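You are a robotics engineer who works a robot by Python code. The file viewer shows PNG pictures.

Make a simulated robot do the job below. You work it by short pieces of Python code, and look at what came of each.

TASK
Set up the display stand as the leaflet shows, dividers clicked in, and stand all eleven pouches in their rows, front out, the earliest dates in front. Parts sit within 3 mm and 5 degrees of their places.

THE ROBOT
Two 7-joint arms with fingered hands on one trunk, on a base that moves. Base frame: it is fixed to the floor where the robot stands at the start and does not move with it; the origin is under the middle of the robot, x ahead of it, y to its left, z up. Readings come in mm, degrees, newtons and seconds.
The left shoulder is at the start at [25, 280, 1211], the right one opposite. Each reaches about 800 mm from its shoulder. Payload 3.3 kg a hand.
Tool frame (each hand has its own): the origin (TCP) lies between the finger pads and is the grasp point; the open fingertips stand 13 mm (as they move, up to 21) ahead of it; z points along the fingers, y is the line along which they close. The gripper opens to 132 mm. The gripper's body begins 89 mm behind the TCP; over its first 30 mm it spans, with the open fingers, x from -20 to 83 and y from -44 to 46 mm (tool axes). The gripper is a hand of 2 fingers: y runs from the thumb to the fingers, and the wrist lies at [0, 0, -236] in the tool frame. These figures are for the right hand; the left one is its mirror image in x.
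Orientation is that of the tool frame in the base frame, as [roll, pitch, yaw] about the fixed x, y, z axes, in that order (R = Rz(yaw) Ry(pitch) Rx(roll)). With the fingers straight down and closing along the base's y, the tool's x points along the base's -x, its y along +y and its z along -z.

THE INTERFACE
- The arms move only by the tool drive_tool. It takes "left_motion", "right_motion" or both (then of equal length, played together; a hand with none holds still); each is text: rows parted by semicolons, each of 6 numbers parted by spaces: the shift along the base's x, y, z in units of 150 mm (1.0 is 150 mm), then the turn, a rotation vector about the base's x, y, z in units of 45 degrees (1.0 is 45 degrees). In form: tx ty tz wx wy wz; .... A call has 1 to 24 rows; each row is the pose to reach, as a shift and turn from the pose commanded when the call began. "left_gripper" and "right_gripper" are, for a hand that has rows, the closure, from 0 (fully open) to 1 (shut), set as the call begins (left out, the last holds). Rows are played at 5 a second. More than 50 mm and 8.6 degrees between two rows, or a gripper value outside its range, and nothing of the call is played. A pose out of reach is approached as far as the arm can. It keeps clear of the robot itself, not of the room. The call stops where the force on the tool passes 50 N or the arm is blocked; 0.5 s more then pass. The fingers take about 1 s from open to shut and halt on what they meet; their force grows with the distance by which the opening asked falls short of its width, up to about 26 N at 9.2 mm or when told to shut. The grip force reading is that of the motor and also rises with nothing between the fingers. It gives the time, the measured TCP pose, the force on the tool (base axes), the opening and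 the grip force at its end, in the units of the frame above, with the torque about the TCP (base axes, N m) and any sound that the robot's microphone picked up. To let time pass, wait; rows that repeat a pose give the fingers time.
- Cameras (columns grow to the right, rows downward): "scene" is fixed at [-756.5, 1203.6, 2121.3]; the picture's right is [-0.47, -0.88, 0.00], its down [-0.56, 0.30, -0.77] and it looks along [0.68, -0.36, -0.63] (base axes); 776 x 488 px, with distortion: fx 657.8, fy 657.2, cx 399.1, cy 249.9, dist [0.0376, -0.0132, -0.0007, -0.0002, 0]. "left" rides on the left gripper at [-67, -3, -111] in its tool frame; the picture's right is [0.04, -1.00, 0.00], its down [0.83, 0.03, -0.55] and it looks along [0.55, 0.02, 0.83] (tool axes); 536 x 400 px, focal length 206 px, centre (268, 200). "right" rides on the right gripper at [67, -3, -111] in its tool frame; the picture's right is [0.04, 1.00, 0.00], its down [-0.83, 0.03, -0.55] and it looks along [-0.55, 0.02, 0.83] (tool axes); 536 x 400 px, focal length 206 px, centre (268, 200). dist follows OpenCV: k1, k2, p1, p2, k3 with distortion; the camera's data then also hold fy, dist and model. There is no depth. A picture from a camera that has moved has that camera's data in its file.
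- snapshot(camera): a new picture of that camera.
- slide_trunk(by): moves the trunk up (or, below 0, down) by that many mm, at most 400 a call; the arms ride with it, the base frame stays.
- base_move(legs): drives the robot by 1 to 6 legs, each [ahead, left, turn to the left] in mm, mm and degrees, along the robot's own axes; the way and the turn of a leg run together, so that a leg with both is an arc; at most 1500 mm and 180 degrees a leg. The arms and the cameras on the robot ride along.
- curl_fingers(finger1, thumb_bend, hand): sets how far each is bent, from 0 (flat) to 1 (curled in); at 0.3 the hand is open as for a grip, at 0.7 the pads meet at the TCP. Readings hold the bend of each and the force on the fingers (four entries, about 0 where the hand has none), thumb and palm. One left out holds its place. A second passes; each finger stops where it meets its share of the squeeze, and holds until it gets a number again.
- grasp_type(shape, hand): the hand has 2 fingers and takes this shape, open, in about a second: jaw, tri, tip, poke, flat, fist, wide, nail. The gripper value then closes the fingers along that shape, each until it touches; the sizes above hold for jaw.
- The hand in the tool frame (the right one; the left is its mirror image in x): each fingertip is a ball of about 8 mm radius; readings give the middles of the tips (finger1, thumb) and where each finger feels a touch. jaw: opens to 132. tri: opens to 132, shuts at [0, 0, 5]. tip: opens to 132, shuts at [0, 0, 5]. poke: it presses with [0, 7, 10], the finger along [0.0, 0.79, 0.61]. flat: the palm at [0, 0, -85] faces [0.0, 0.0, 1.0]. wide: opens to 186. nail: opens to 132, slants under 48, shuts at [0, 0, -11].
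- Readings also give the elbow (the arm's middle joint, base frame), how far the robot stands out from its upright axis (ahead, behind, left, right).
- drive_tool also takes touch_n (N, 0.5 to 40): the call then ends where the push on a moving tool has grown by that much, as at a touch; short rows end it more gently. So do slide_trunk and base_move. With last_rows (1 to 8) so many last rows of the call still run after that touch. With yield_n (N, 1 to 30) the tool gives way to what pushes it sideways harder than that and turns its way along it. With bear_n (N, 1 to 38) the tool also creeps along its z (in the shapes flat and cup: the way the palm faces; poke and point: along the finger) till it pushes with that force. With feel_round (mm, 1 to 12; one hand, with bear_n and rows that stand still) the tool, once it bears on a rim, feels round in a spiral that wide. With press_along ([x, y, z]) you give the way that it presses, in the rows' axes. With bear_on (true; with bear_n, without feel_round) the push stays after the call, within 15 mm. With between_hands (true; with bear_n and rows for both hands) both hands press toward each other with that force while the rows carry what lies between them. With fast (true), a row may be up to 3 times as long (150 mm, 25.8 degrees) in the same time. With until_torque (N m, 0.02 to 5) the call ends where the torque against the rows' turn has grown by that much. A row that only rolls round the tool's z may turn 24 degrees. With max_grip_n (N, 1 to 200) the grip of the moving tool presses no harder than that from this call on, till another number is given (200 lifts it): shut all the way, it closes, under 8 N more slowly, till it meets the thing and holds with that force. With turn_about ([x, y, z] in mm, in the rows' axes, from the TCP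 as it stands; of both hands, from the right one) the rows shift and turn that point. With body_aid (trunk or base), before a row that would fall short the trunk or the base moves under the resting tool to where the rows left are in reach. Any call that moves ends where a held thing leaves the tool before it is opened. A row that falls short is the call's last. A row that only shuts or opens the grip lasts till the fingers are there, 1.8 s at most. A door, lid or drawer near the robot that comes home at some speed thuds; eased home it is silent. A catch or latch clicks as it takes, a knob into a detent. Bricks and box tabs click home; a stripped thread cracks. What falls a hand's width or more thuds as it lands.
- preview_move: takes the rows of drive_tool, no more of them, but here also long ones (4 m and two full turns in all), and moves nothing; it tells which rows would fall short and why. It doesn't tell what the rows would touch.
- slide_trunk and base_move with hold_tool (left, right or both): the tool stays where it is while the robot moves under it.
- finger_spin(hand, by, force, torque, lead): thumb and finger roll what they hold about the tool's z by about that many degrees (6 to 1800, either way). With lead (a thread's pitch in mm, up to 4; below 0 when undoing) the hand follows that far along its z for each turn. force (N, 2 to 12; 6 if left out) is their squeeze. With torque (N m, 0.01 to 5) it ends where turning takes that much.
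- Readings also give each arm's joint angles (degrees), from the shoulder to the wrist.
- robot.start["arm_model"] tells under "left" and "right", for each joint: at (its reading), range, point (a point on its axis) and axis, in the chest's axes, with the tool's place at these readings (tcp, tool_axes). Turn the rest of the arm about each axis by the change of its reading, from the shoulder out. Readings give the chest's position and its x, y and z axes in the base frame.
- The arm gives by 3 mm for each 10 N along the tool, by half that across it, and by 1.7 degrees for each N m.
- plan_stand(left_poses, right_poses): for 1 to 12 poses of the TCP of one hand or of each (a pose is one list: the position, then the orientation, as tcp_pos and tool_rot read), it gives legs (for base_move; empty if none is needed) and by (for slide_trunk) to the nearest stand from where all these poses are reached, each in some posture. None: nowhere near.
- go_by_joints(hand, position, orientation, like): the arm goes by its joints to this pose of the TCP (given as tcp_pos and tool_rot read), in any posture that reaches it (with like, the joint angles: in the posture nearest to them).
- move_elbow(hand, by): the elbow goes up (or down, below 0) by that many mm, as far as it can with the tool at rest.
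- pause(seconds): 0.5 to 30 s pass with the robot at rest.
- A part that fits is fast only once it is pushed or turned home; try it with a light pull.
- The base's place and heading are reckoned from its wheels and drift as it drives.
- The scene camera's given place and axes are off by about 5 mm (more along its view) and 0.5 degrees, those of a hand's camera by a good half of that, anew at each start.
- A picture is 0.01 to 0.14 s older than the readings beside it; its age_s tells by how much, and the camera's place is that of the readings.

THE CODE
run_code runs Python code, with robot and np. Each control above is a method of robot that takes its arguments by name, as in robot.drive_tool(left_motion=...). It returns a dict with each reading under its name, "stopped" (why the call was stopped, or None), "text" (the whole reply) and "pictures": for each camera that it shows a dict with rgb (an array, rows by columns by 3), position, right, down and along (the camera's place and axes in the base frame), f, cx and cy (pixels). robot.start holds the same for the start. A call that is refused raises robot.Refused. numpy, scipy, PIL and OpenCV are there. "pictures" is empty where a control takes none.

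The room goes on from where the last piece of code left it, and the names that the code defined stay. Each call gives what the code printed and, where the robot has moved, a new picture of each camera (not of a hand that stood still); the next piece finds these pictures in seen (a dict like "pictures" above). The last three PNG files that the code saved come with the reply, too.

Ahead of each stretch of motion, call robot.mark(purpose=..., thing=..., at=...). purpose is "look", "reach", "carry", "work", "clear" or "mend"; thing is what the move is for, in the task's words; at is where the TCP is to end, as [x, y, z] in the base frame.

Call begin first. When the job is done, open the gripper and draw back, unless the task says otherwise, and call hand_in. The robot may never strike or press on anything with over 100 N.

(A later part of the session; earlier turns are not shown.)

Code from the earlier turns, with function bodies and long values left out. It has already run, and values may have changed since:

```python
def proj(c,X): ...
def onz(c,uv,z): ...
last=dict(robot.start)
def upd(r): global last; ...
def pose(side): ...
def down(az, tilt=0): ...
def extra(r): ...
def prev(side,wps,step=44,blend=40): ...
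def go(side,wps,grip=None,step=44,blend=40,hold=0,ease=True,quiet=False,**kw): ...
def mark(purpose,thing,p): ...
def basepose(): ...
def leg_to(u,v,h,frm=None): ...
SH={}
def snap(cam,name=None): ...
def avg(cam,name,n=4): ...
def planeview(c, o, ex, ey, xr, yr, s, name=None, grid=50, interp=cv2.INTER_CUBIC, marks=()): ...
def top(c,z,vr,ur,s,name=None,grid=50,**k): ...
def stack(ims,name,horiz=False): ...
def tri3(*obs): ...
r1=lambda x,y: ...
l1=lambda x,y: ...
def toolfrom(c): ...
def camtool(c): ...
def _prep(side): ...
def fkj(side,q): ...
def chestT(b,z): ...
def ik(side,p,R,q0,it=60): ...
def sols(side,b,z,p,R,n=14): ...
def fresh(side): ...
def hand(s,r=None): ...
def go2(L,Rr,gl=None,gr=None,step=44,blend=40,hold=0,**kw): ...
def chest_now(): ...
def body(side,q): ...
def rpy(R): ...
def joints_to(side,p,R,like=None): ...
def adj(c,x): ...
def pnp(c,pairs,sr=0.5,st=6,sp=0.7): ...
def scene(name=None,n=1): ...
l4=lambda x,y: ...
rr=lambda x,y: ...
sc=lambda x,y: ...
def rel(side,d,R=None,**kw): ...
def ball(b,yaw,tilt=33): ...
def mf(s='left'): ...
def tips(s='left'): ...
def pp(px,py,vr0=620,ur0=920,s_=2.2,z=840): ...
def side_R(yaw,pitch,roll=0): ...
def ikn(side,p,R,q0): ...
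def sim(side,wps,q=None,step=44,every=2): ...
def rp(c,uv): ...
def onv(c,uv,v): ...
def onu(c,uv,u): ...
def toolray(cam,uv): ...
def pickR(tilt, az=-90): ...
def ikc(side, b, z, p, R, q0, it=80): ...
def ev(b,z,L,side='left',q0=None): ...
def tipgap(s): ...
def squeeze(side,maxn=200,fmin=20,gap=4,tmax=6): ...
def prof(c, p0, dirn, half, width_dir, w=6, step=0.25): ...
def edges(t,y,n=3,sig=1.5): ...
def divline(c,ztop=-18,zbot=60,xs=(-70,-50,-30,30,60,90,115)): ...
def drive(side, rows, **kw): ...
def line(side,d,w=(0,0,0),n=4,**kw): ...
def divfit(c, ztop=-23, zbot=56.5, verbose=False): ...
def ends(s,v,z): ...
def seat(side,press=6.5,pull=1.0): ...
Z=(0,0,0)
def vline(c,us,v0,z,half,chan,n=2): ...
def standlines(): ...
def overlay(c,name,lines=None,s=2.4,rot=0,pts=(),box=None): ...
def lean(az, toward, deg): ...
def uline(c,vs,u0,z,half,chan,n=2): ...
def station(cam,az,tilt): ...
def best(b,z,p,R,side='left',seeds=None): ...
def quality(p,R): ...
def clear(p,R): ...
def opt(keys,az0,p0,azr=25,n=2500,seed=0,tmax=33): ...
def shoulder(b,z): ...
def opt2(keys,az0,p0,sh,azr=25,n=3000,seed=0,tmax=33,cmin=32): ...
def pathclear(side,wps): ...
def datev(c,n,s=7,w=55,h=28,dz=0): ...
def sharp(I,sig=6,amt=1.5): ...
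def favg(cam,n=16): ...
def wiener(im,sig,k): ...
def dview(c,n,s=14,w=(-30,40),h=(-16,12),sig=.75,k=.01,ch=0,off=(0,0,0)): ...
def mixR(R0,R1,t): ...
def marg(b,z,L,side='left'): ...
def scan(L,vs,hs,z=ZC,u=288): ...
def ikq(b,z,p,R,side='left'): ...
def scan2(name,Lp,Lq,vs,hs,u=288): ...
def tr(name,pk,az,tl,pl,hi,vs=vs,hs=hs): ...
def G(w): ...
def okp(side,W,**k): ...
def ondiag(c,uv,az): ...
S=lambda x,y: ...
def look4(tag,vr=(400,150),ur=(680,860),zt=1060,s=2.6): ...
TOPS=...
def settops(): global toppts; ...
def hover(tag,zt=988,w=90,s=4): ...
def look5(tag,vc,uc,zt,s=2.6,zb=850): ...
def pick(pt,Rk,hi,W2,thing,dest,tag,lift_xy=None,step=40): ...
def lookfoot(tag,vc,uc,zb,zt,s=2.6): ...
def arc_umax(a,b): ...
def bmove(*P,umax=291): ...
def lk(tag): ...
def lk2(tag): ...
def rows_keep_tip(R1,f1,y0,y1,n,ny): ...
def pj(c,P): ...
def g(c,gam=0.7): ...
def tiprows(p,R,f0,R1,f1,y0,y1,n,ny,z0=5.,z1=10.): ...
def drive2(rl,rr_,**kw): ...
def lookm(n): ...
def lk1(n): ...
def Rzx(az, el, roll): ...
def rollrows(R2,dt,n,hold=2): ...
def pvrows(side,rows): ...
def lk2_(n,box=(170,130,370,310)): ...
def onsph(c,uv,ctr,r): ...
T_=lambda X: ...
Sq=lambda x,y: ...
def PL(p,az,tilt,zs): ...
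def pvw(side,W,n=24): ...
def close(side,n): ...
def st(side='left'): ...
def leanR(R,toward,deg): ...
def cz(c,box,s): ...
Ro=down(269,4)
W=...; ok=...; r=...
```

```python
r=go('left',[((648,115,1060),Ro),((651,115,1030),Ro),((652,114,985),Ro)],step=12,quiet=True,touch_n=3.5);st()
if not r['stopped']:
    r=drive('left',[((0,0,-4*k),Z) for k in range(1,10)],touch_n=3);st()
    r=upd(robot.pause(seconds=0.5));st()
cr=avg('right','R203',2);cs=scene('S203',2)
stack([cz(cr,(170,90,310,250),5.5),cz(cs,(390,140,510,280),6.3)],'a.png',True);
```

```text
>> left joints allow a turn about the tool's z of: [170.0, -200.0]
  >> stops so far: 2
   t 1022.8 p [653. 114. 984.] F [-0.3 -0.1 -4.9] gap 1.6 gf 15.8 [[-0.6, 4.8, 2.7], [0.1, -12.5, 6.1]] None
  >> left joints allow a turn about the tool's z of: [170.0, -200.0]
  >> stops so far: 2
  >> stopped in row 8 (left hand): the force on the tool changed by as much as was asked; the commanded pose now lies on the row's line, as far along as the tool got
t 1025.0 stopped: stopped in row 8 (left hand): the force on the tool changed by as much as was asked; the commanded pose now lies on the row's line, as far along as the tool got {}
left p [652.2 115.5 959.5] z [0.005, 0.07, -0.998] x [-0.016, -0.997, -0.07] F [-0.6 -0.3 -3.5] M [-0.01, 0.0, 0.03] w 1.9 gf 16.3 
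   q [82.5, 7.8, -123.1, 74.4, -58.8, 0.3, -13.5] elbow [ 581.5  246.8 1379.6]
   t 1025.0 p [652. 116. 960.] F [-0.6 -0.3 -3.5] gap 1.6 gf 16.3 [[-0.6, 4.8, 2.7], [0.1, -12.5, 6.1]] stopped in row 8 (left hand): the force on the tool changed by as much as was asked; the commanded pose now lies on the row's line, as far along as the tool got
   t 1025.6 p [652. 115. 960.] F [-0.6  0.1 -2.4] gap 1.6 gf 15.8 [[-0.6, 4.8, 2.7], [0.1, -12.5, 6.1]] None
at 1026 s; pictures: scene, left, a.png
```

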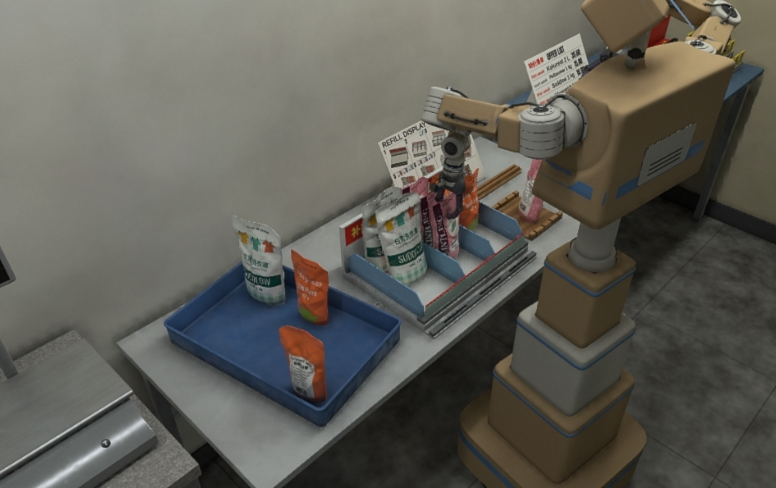

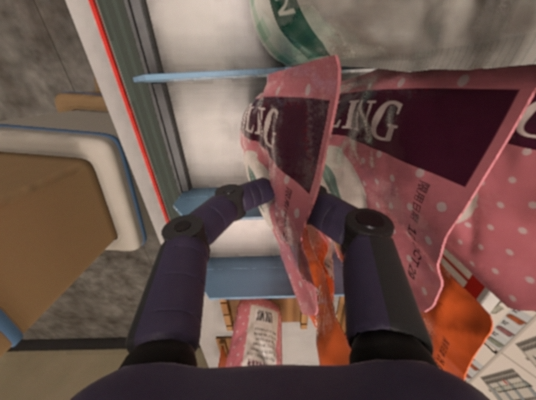

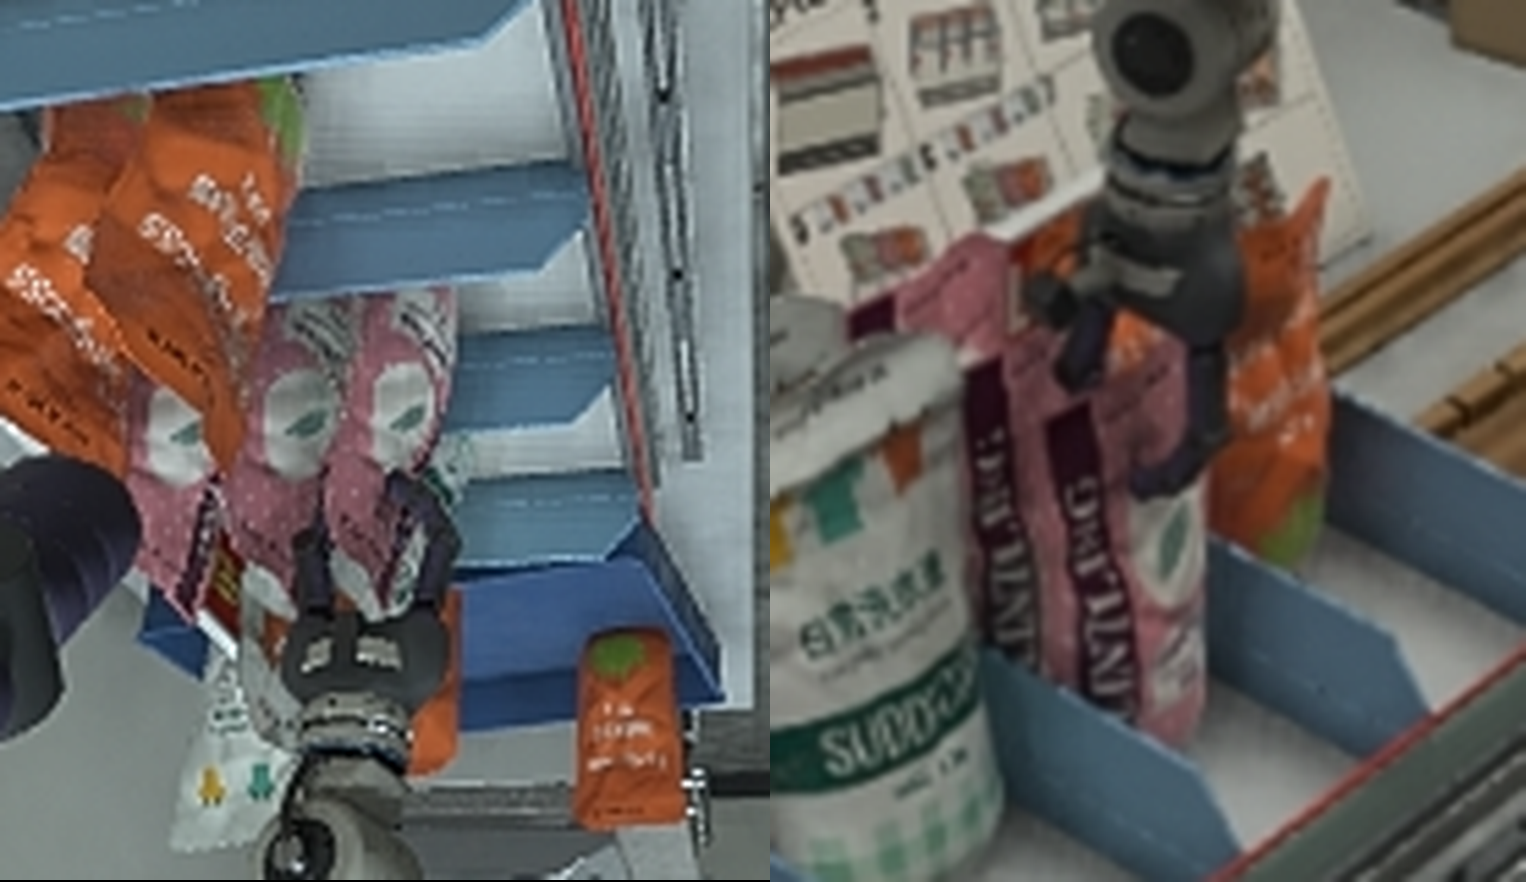

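```python
r=drive('left',[((-1,-1,-2),Z),((-2,-2,-4),Z)]);st()
mark('clear','pink pouch 22 FEB 28',(648,113,1075))
r=drive('left',[((0,0,0),Z),((0,0,1),Z),((-1,0,2),Z),((-1,0,4),Z),((-2,0,6),Z)],left_gripper=G(42));st()
cr=avg('right','R204',2);cs=scene('S204',2)
stack([cz(cr,(170,90,310,250),5.5),cz(cs,(390,140,510,280),6.3)],'a.png',True);
```

```text
>> left joints allow a turn about the tool's z of: [170.0, -200.0]
  >> stops so far: 2
t 1028.7 stopped: None {}
left p [649.6 111.7 956.1] z [0.003, 0.066, -0.998] x [-0.016, -0.998, -0.066] F [-0.1  1.5 -0.8] M [0.0, -0.02, 0.0] w 3.3 gf 16.3 
   q [82.0, 7.3, -123.2, 74.0, -58.5, 0.0, -13.4] elbow [ 580.6  244.2 1377.3]
   t 1028.7 p [650. 112. 956.] F [-0.1  1.5 -0.8] gap 0.6 gf 16.3 [[0.0, 2.4, 0.4], [0.1, -12.9, 6.8]] None
  >> left joints allow a turn about the tool's z of: [170.0, -200.0]
  >> stops so far: 2
t 1031.1 stopped: None {}
left p [648.6 111.9 962.3] z [0.003, 0.066, -0.998] x [-0.016, -0.998, -0.066] F [-0.2 -0.6  0.5] M [-0.01, -0.04, 0.01] w 42.5 gf 0.0 
   q [82.7, 7.8, -122.6, 75.6, -59.3, -0.2, -12.6] elbow [ 583.2  248.4 1382.2]
   t 1031.1 p [649. 112. 962.] F [-0.2 -0.6  0.5] gap 41.8 gf 0.0 [[0.4, 28.6, 5.6], [0.8, -29.2, 5.1]] None
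at 1031 s; pictures: scene, left, a.png
```

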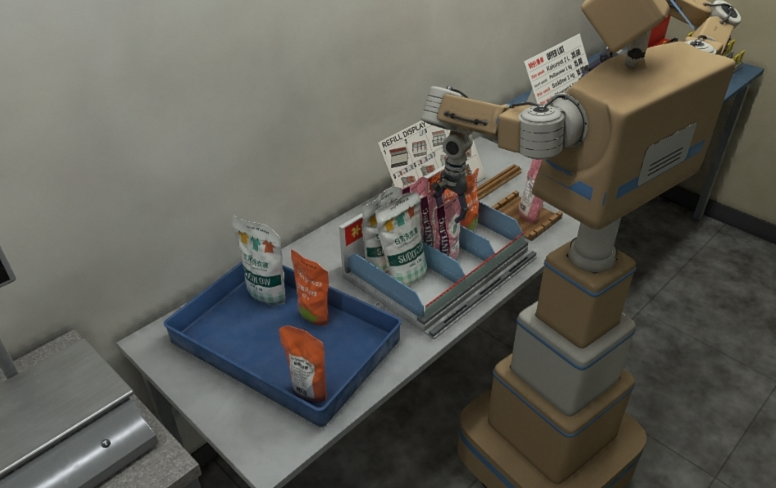

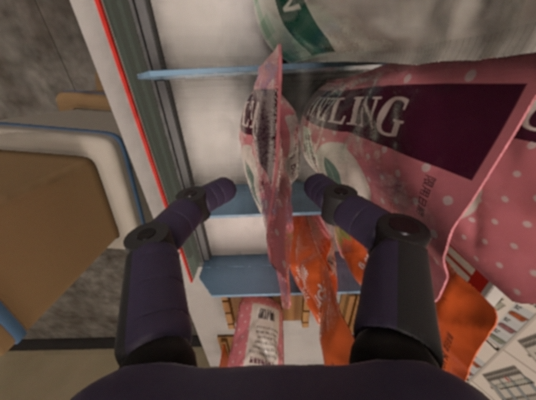

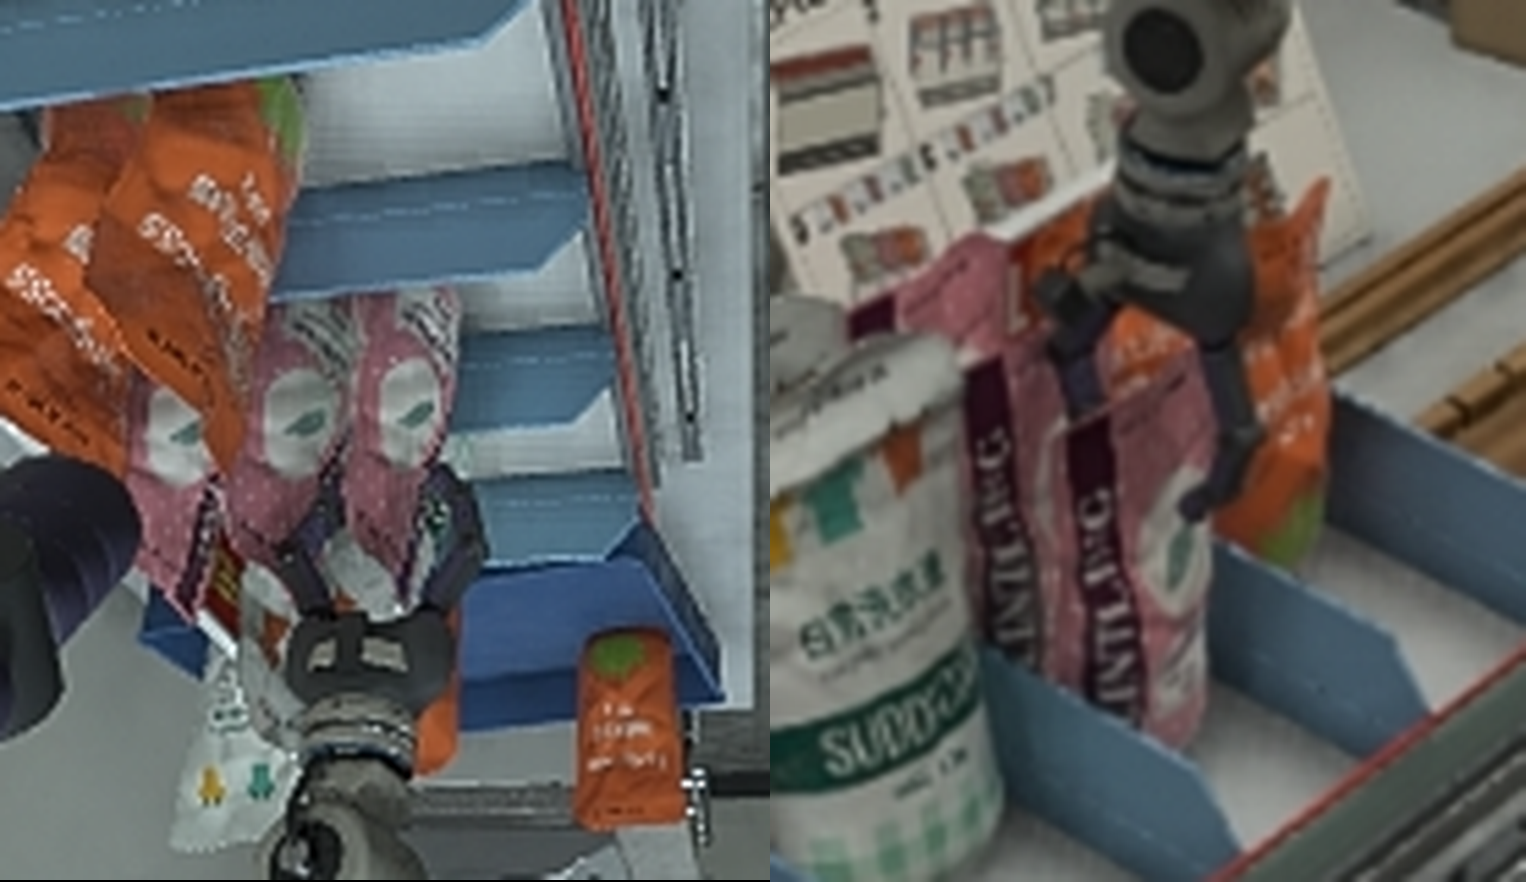

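```python
TOPS['P1']=((652,178),(655,48),1014);settops()
vs=[200,240,280,320,360,400];vq=[-160,-120,-80,-40,0,40]
for u in(250,285):
  for tilt in(4,):
    Lp=PL((776,556),184,tilt,(929,1040,1100))+[(np.array([640,480,1095.]),down(255,tilt))];Lq=PL((634,-32),269,tilt,(957,1064,1100))
    print('u',u,'tilt',tilt,vs,vq)
    for h in(-24,-16,-8,0):
        f=lambda L,V:' '.join(('%3d'%m if m>=0 else '  .') for m in [marg((u,v,h),1432,L) for v in V])
        print('  h %4d'%h,f(Lp[:3],vs),' | ',f(Lp[3:],vs),' | ',f(Lq,vq))
```

```text
u 250 tilt 4 [200, 240, 280, 320, 360, 400] [-160, -120, -80, -40, 0, 40]
  h  -24   9  11  13  15  16  18  |    6  10  11  14  19  20  |   17  20  21  22  21  18
  h  -16  15  16  17  18  19  20  |   12  15  17  19  20  21  |   20  21  21  20  15   4
  h   -8  19  19  20  20  21  21  |   16  18  19  21  22  22  |   21  21  20  12   1   .
  h    0   .   .   .   .   .   .  |   19  20  21  21  21  18  |   21  17   8   .   .   .
u 285 tilt 4 [200, 240, 280, 320, 360, 400] [-160, -120, -80, -40, 0, 40]
  h  -24   6   8  11  13  15  17  |    1   1   3   6  11  17  |    9  15  21  21  20  17
  h  -16  13  15  16  18  19  20  |   10  10  12  16  21  22  |   19  21  21  20  15   6
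  h   -8  18  18  19  20  21  21  |   16  18  20  21  22  23  |   21  21  20  13   5   .
  h    0  21  21  21  21  21   .  |   18  20  21  22  22  19  |   21  19  12   3   .   .
at 1031 s; pictures: none, as the robot has not moved
```

```python
r=go('left',[((650,112,1035),Ro),((645,150,1120),down(255,4))],quiet=True);st()
mark('reach','orange pouch 05 APR 28',(776,556,927))
ok=bmove(242,240,-9);st()
Ro=down(184,4)
W=[((710,490,1110),down(220,4)),((776,556,1040),Ro)]
print(pathclear('left',W))
if ok and pvw('left',W):
    r=go('left',W,quiet=True,grip=G(58));st()
    hover('205',985,100,3.6)
```

```text
>> left joints allow a turn about the tool's z of: [160.0, -190.0]
  >> stops so far: 2
   t 1033.0 p [ 645.  151. 1119.] F [ 0.9 -0.2  0. ] gap 41.8 gf 0.0 [[0.4, 28.6, 5.6], [0.8, -29.2, 5.1]] None
base None [240.4 244.1  -9.1] chest z 1433.2
   t 1035.3 p [ 652.  389. 1117.] F [ 0.5 -0.5 -0.2] gap 41.8 gf 0.1 [[0.4, 28.6, 5.6], [0.8, -29.2, 5.1]] None
[ 69.  73.  77.  83.  89.  96. 103. 109. 114. 118. 112. 105.  98.  90.  83.  76.  70.  63.  58.  53.  49.  46.  44.]
every row is in reach
  >> left joints allow a turn about the tool's z of: [50.0, -330.0]
  >> stops so far: 2
   t 1037.9 p [ 775.  555. 1041.] F [ 1.6 -0.3  0.3] gap 58.4 gf 0.0 [[0.5, 37.0, 5.5], [-0.1, -37.4, 5.0]] None
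cam [ 835.8  556.2 1157. ]
at 1038 s; pictures: scene, right, left, a.png
```

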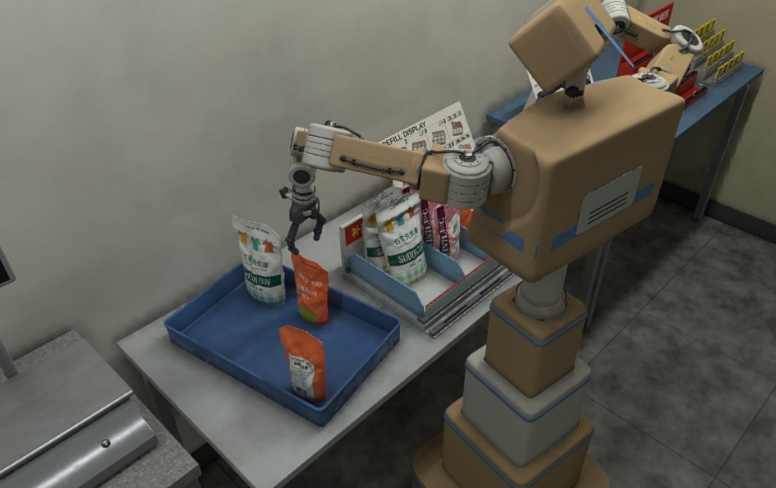

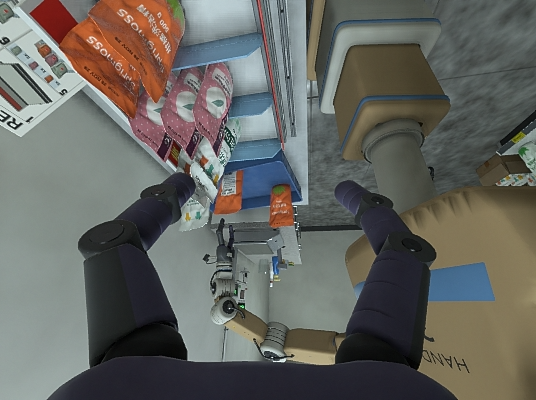

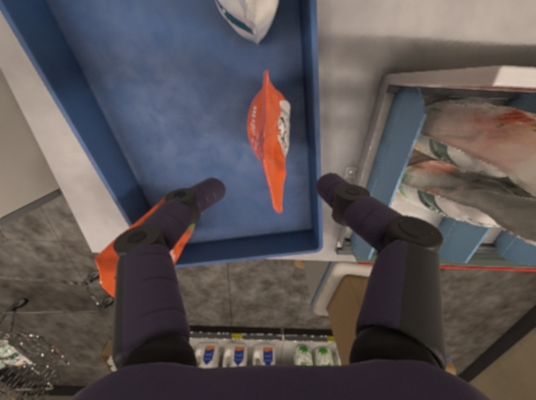

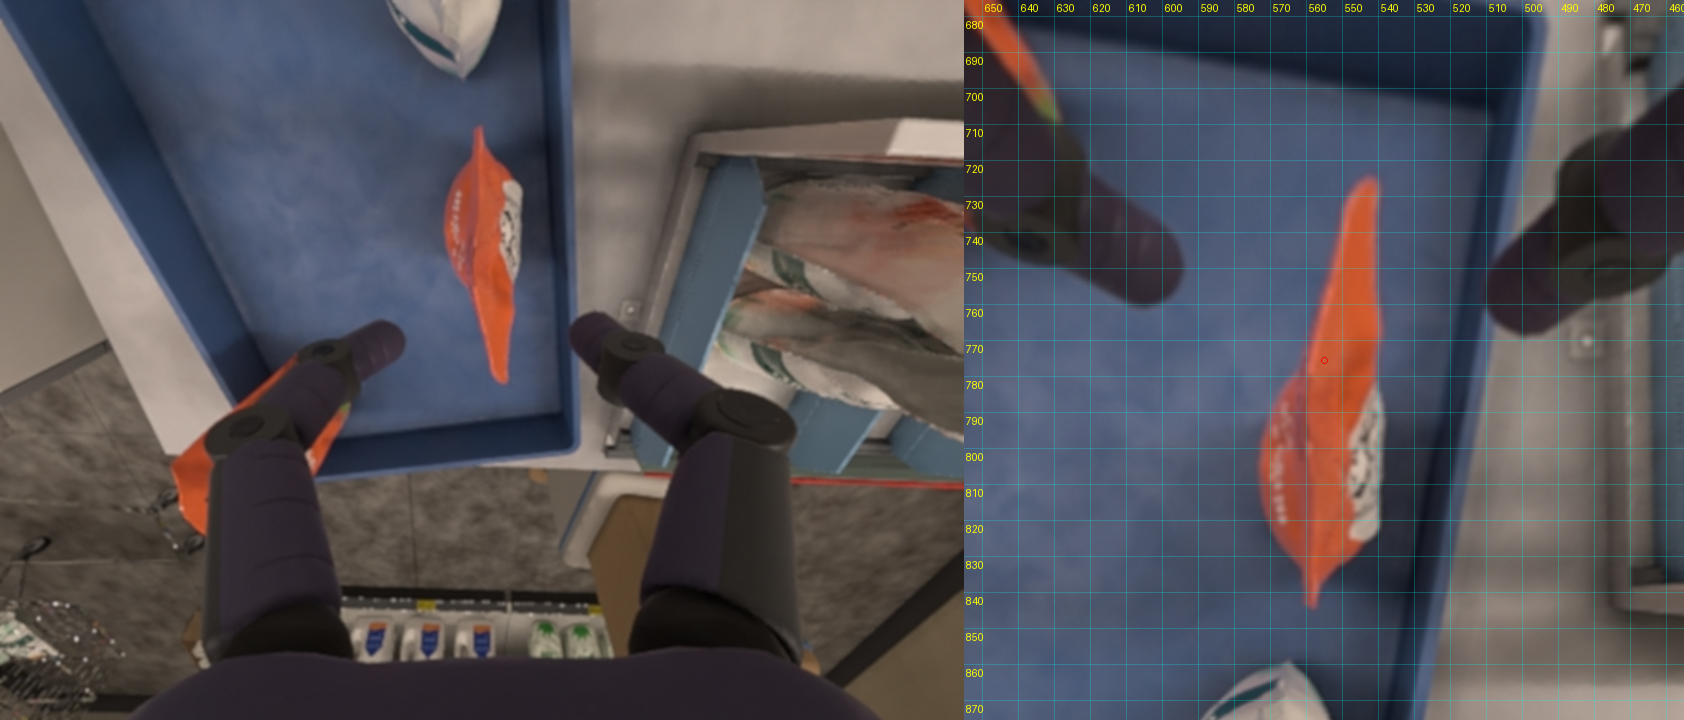

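```python
vq=[-200,-160,-120,-80,-40]
for u in(240,270):
    Lq=PL((634,-32),269,10,(957,1064,1100))
    for h in(-20,-14,-9): print(u,h,[int(marg((u,v,h),1432,Lq)) for v in vq])
b=basepose();print(marg(b,1432,PL((781,555),187,10,(925,1040))+[(np.array([585,460,1095.]),down(258,10))]))
```

```text
240 -20 [16, 18, 19, 18, 17]
240 -14 [18, 19, 18, 17, 12]
240 -9 [18, 18, 17, 14, 3]
270 -20 [16, 18, 19, 18, 17]
270 -14 [18, 19, 18, 17, 13]
270 -9 [19, 18, 17, 15, 6]
17
at 1038 s; pictures: none, as the robot has not moved
```

```python
Ro=down(187,10)
r=go('left',[((777,555,995),Ro),((779,555,925),Ro)],step=20,quiet=True,touch_n=3);st()
if not r['stopped']:
    snap('left','L206')
    close('left',16)
    mark('carry','orange pouch 05 APR 28',(634,-32,957))
    r=go('left',[((772,554,985),Ro)],step=14,quiet=True);st()
    cs=scene('S206');stack([cz(cs,(250,190,380,340),5),cz(SH['L206'],(100,0,436,400),1.9)],'a.png',True)
```

```text
>> left joints allow a turn about the tool's z of: [50.0, -360.0]
  >> stops so far: 2
   t 1043.0 p [780. 556. 924.] F [ 0.1  0.1 -0.1] gap 58.4 gf 0.0 [[0.5, 37.0, 5.5], [-0.1, -37.4, 5.0]] None
closed 1045.7 gap 2.1 gf 15.8 [[0.9, 11.0, 5.9], [-0.1, -7.0, 4.9]] [0.3 0.1 0.6]
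  >> left joints allow a turn about the tool's z of: [50.0, -360.0]
  >> stops so far: 2
   t 1047.3 p [772. 552. 984.] F [-0.2  0.6 -4.3] gap 2.4 gf 16.4 [[0.0, 2.3, 1.1], [0.6, -14.4, 8.7]] None
at 1047 s; pictures: scene, left, a.png
```

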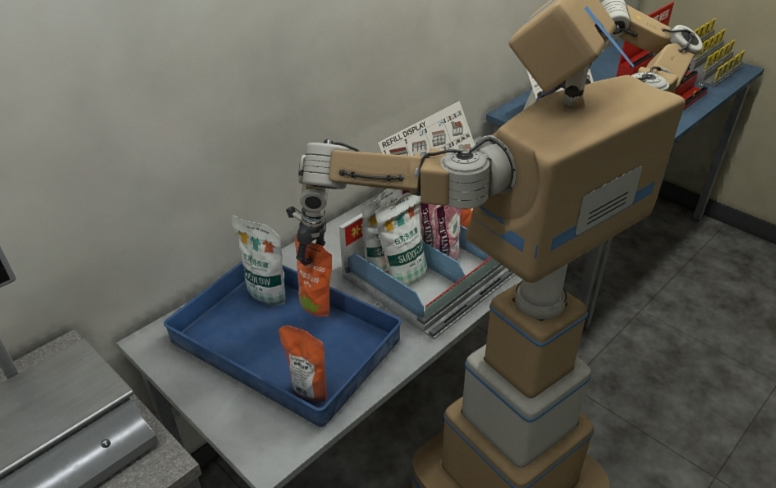

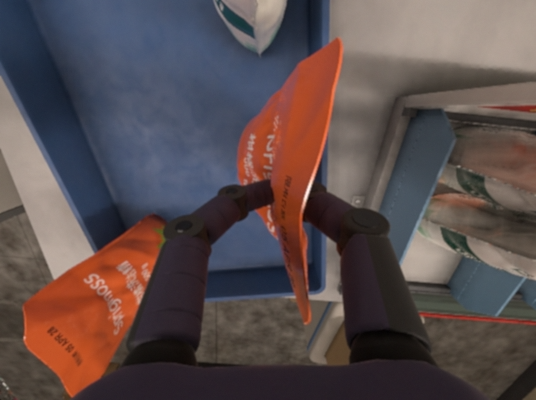

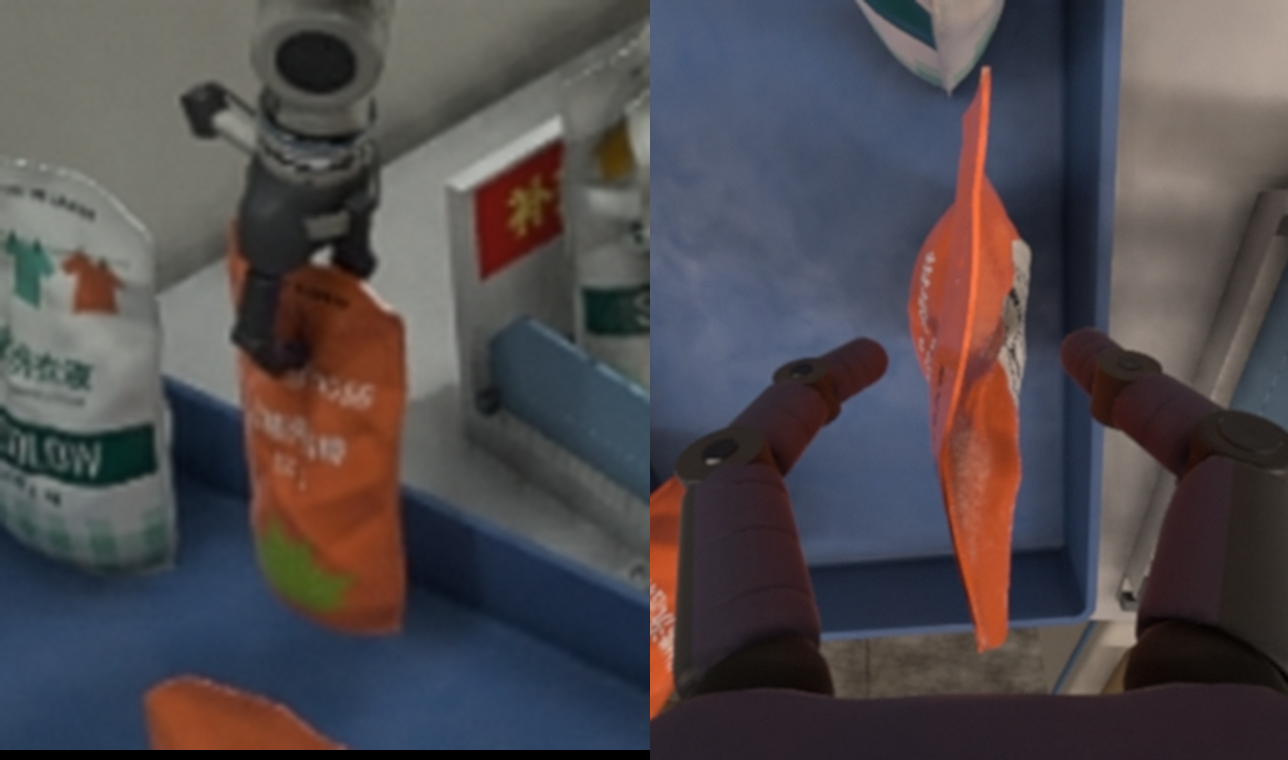

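```python
Ro=down(269,10)
W=[((735,548,1065),down(195,10)),((630,510,1095),down(235,10)),((578,460,1095),down(262,10))]
if pvw('left',W):
    r=go('left',W,quiet=True,step=34);st()
    if abs(last['left_ft_force'][2])>2.5:
        ok=bmove(235,-130,-12);st()
        W=[((592,-10,1088),Ro),((622,-30,1072),Ro)]
        if ok and pvw('left',W):
            r=go('left',W,quiet=True,step=30);st()
            cr=avg('right','R207',3);cs=scene('S207',3);cl=avg('left','L207',2);p=pose('left')[0]
            mk=[(37,877),(-107,877),(p[1],p[2])]
            B=planeview(cs,(p[0],0,0),(0,1,0),(0,0,1),(80,-150),(1150,820),2.6,None,20,marks=mk)
            stack([cz(cr,(170,90,310,250),5.3),B],'a.png',True)
            stack([top(cl,877,(80,-150),(520,790),3,None,20),top(cl,950,(80,-150),(520,790),3,None,20)],'b.png',True);print(cl['position'],cr['position'])
```

```text
every row is in reach
  >> left joints allow a turn about the tool's z of: [180.0, -170.0]
  >> stops so far: 2
   t 1052.5 p [ 576.  461. 1094.] F [-0.5  0.1 -4.5] gap 1.4 gf 16.1 [[0.5, -0.9, -1.0], [-0.5, -15.2, 8.8]] None
base None [ 233.1 -139.7  -12.2] chest z 1427.4
   t 1055.5 p [ 584.   58. 1094.] F [-1.1 -0.1 -5.7] gap 1.4 gf 16.3 [[0.5, -0.9, -1.0], [-0.5, -15.2, 8.8]] None
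every row is in reach
  >> left joints allow a turn about the tool's z of: [190.0, -160.0]
  >> stops so far: 2
   t 1057.1 p [ 622.  -30. 1072.] F [-0.3 -0.2 -5.6] gap 1.4 gf 16.0 [[0.5, -0.9, -1.0], [-0.5, -15.2, 8.8]] None
[ 625.2   17.  1191.7] [ 421.8 -584.3 1324.5]
at 1058 s; pictures: scene, right, left, a.png, b.png
```

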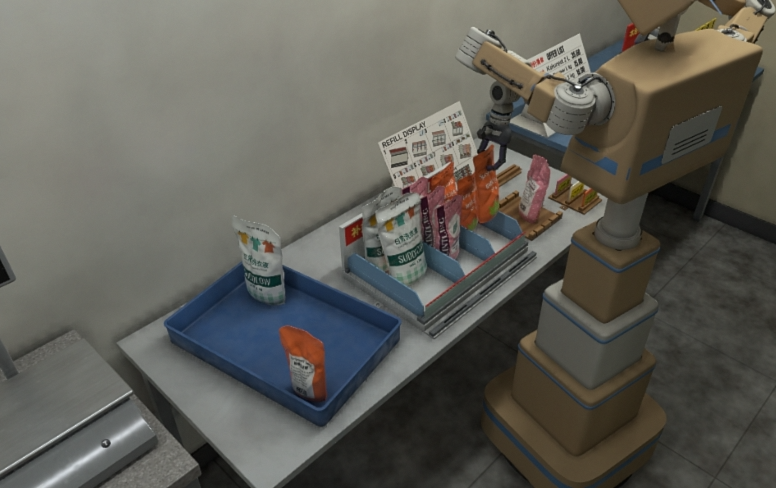

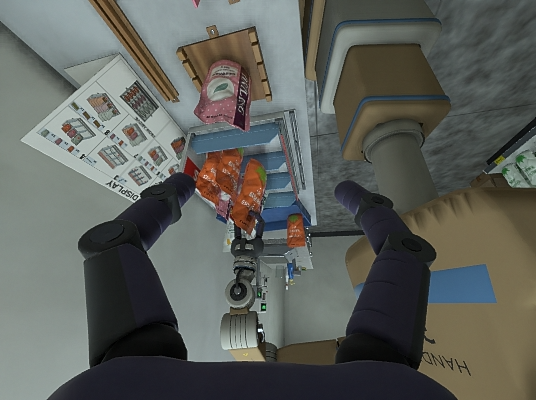

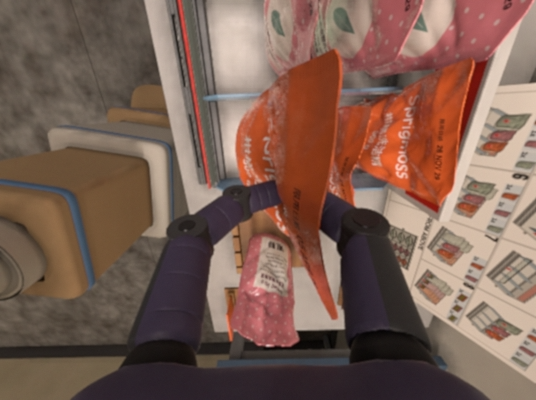

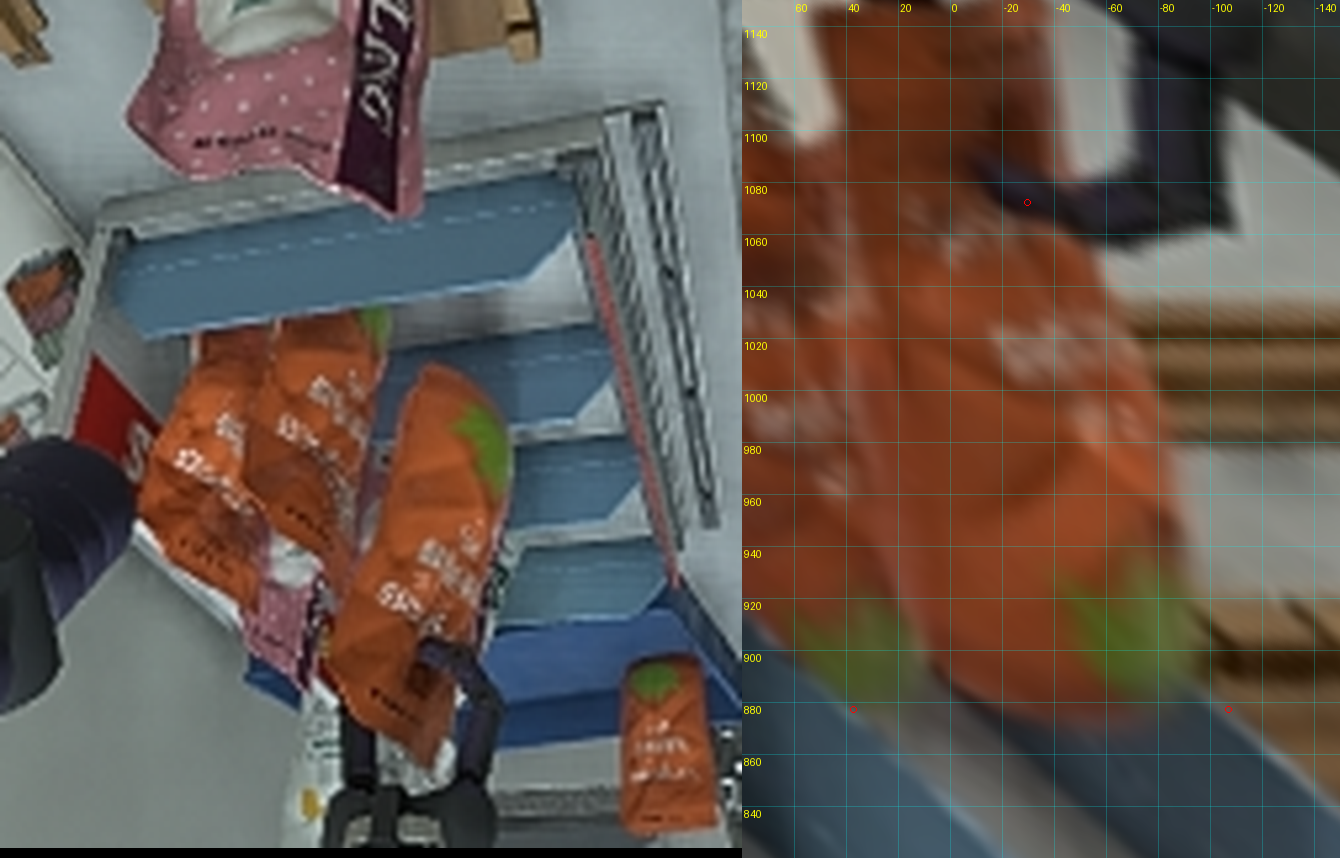

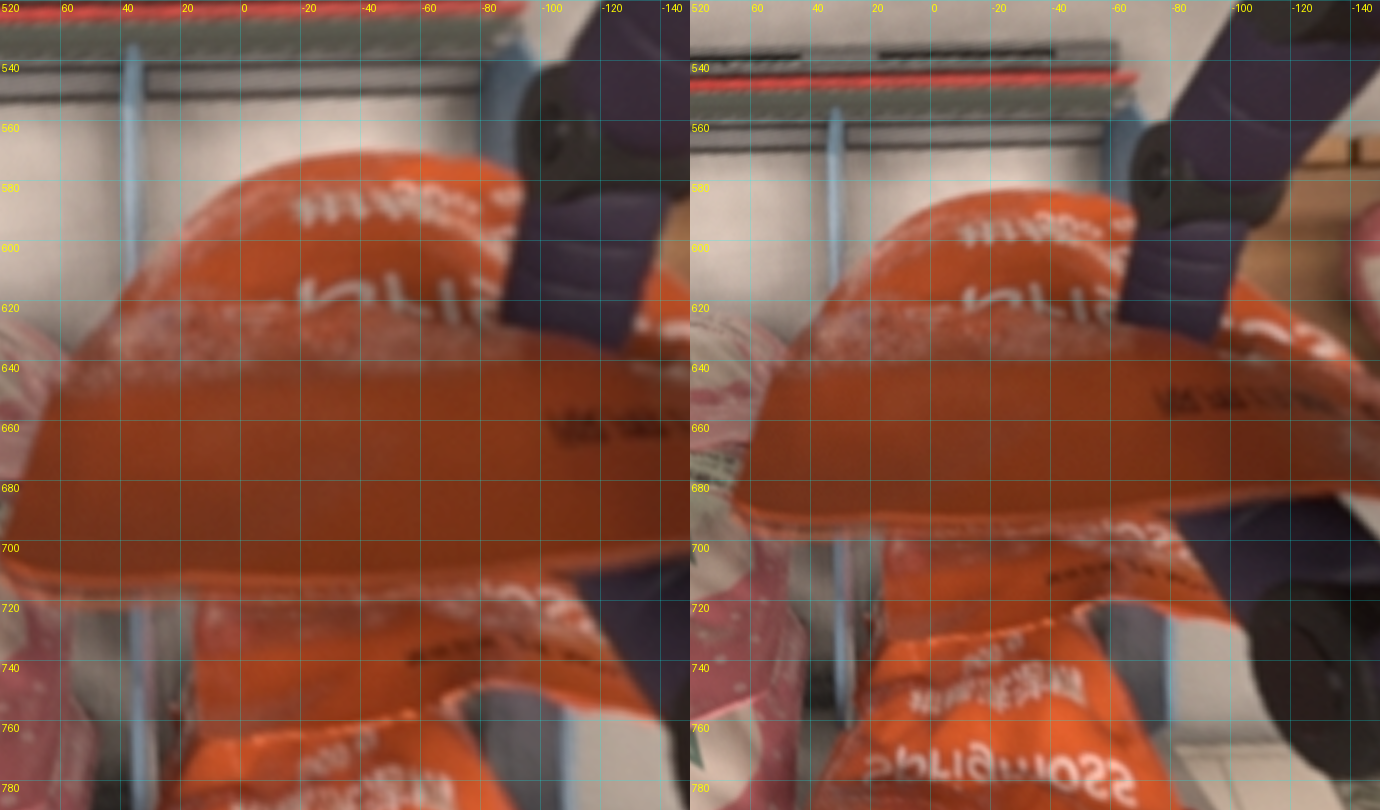

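```python
for z in(900,908,916):
    q=proj(cs,np.array([622,10,897.]))[0]
    print(z,onz(cr,(251,158.4),z).round(),onz(cs,q,z).round())
print([onz(cr,((170+x/5.3)-.5,(90+y/5.3)-.5),877).round() for x,y in[(525,278),(150,337),(575,418),(380,440)]])
```

```text
900 [618. -76. 900.] [619.  13. 900.]
908 [614. -86. 908.] [613.  22. 908.]
916 [611. -95. 916.] [607.  31. 916.]
[array([ 550., -113.,  877.]), array([ 794., -115.,  877.]), array([550.,  29., 877.]), array([693.,  24., 877.])]
at 1058 s; pictures: none, as the robot has not moved
```

```python
r=go('left',[((634,-34,1060),Ro),((639,-34,1030),Ro),((641,-34,985),Ro)],step=12,quiet=True,touch_n=3.5);st()
if not r['stopped']:
    r=drive('left',[((0,0,-4*k),Z) for k in range(1,11)],touch_n=3);st()
    r=upd(robot.pause(seconds=0.5));st()
cr=avg('right','R208',2);cs=scene('S208',2)
stack([cz(cr,(170,100,310,260),5.5),cz(cs,(420,130,540,270),6.3)],'a.png',True);
```

```text
>> left joints allow a turn about the tool's z of: [180.0, -180.0]
  >> stops so far: 2
   t 1062.3 p [641. -33. 985.] F [ 0.2  0.3 -4.8] gap 1.4 gf 15.8 [[0.5, -0.9, -1.0], [-0.5, -15.2, 8.8]] None
  >> left joints allow a turn about the tool's z of: [180.0, -190.0]
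  >> stops so far: 2
  >> stopped in row 9 (left hand): the force on the tool changed by as much as was asked; the commanded pose now lies on the row's line, as far along as the tool got
t 1064.7 stopped: stopped in row 9 (left hand): the force on the tool changed by as much as was asked; the commanded pose now lies on the row's line, as far along as the tool got {}
left p [640.6 -33.4 958.1] z [0.007, 0.172, -0.985] x [-0.019, -0.985, -0.172] F [ 0.4  0.5 -2.6] M [0.01, 0.01, -0.01] w 0.1 gf 15.8 
   q [84.9, 5.1, -127.6, 78.9, -61.4, 1.0, -3.0] elbow [ 598.7   72.1 1383.4]
   t 1064.7 p [641. -33. 958.] F [ 0.4  0.5 -2.6] gap 1.5 gf 15.8 [[0.4, -1.6, -2.2], [-0.5, -15.2, 8.8]] stopped in row 9 (left hand): the force on the tool changed by as much as was asked; the commanded pose now lies on the row's line, as far along as the tool got
   t 1065.3 p [641. -34. 958.] F [-0.1  0.3 -2.9] gap 1.5 gf 16.2 [[0.4, -1.6, -2.2], [-0.5, -15.2, 8.8]] None
at 1066 s; pictures: scene, left, a.png
```

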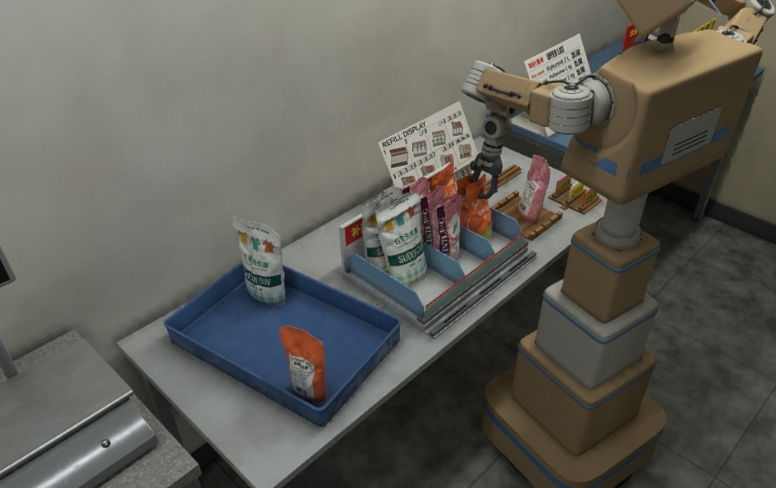

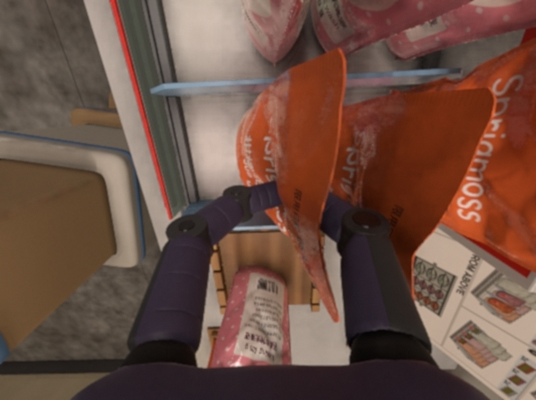

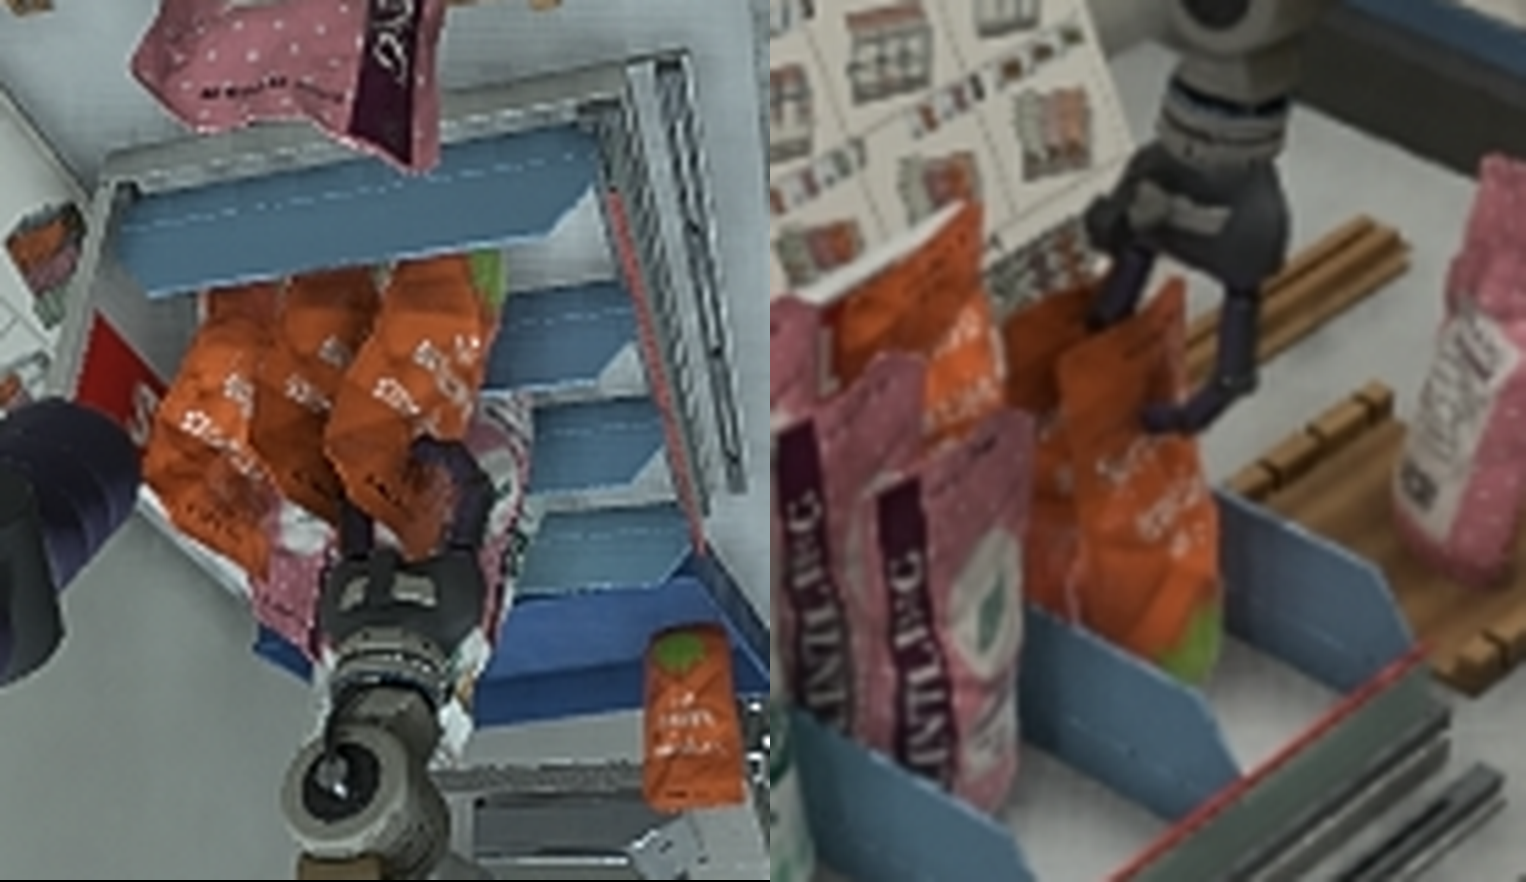

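```python
r=drive('left',[((-1,0,-2),Z),((-2,0,-5),Z)]);st()
mark('clear','orange pouch 05 APR 28',(636,-34,1075))
r=drive('left',[((0,0,0),Z),((0,0,1),Z),((-1,0,2),Z),((-1,0,4),Z),((-2,0,6),Z)],left_gripper=G(42));st()
cr=avg('right','R209',2);cs=scene('S209',2)
stack([cz(cr,(170,100,310,260),5.5),cz(cs,(420,130,540,270),6.3)],'a.png',True);
```

```text
>> left joints allow a turn about the tool's z of: [180.0, -190.0]
  >> stops so far: 2
t 1069.1 stopped: None {}
left p [639.9 -33.8 953.3] z [0.007, 0.172, -0.985] x [-0.019, -0.985, -0.172] F [ 0.4 -0.8  0.7] M [0.03, -0.03, -0.03] w 0.1 gf 16.0 
   q [84.1, 4.7, -127.8, 78.2, -61.1, 0.7, -3.1] elbow [ 595.4   69.8 1380.5]
   t 1069.1 p [640. -34. 953.] F [ 0.4 -0.8  0.7] gap 1.5 gf 16.0 [[0.7, -2.1, -2.7], [-0.5, -15.2, 8.8]] None
  >> left joints allow a turn about the tool's z of: [180.0, -190.0]
  >> stops so far: 2
t 1071.5 stopped: None {}
left p [638.1 -33.1 957.2] z [0.007, 0.17, -0.985] x [-0.019, -0.985, -0.17] F [-0.6 -0.8  0.1] M [0.02, -0.03, 0.03] w 42.3 gf 0.0 
   q [84.7, 5.1, -127.3, 79.5, -61.6, 0.5, -2.4] elbow [ 597.5   74.6 1381.3]
   t 1071.5 p [638. -33. 957.] F [-0.6 -0.8  0.1] gap 41.9 gf 0.0 [[0.1, 27.7, 5.0], [0.6, -30.2, 4.8]] None
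at 1072 s; pictures: scene, left, a.png
```

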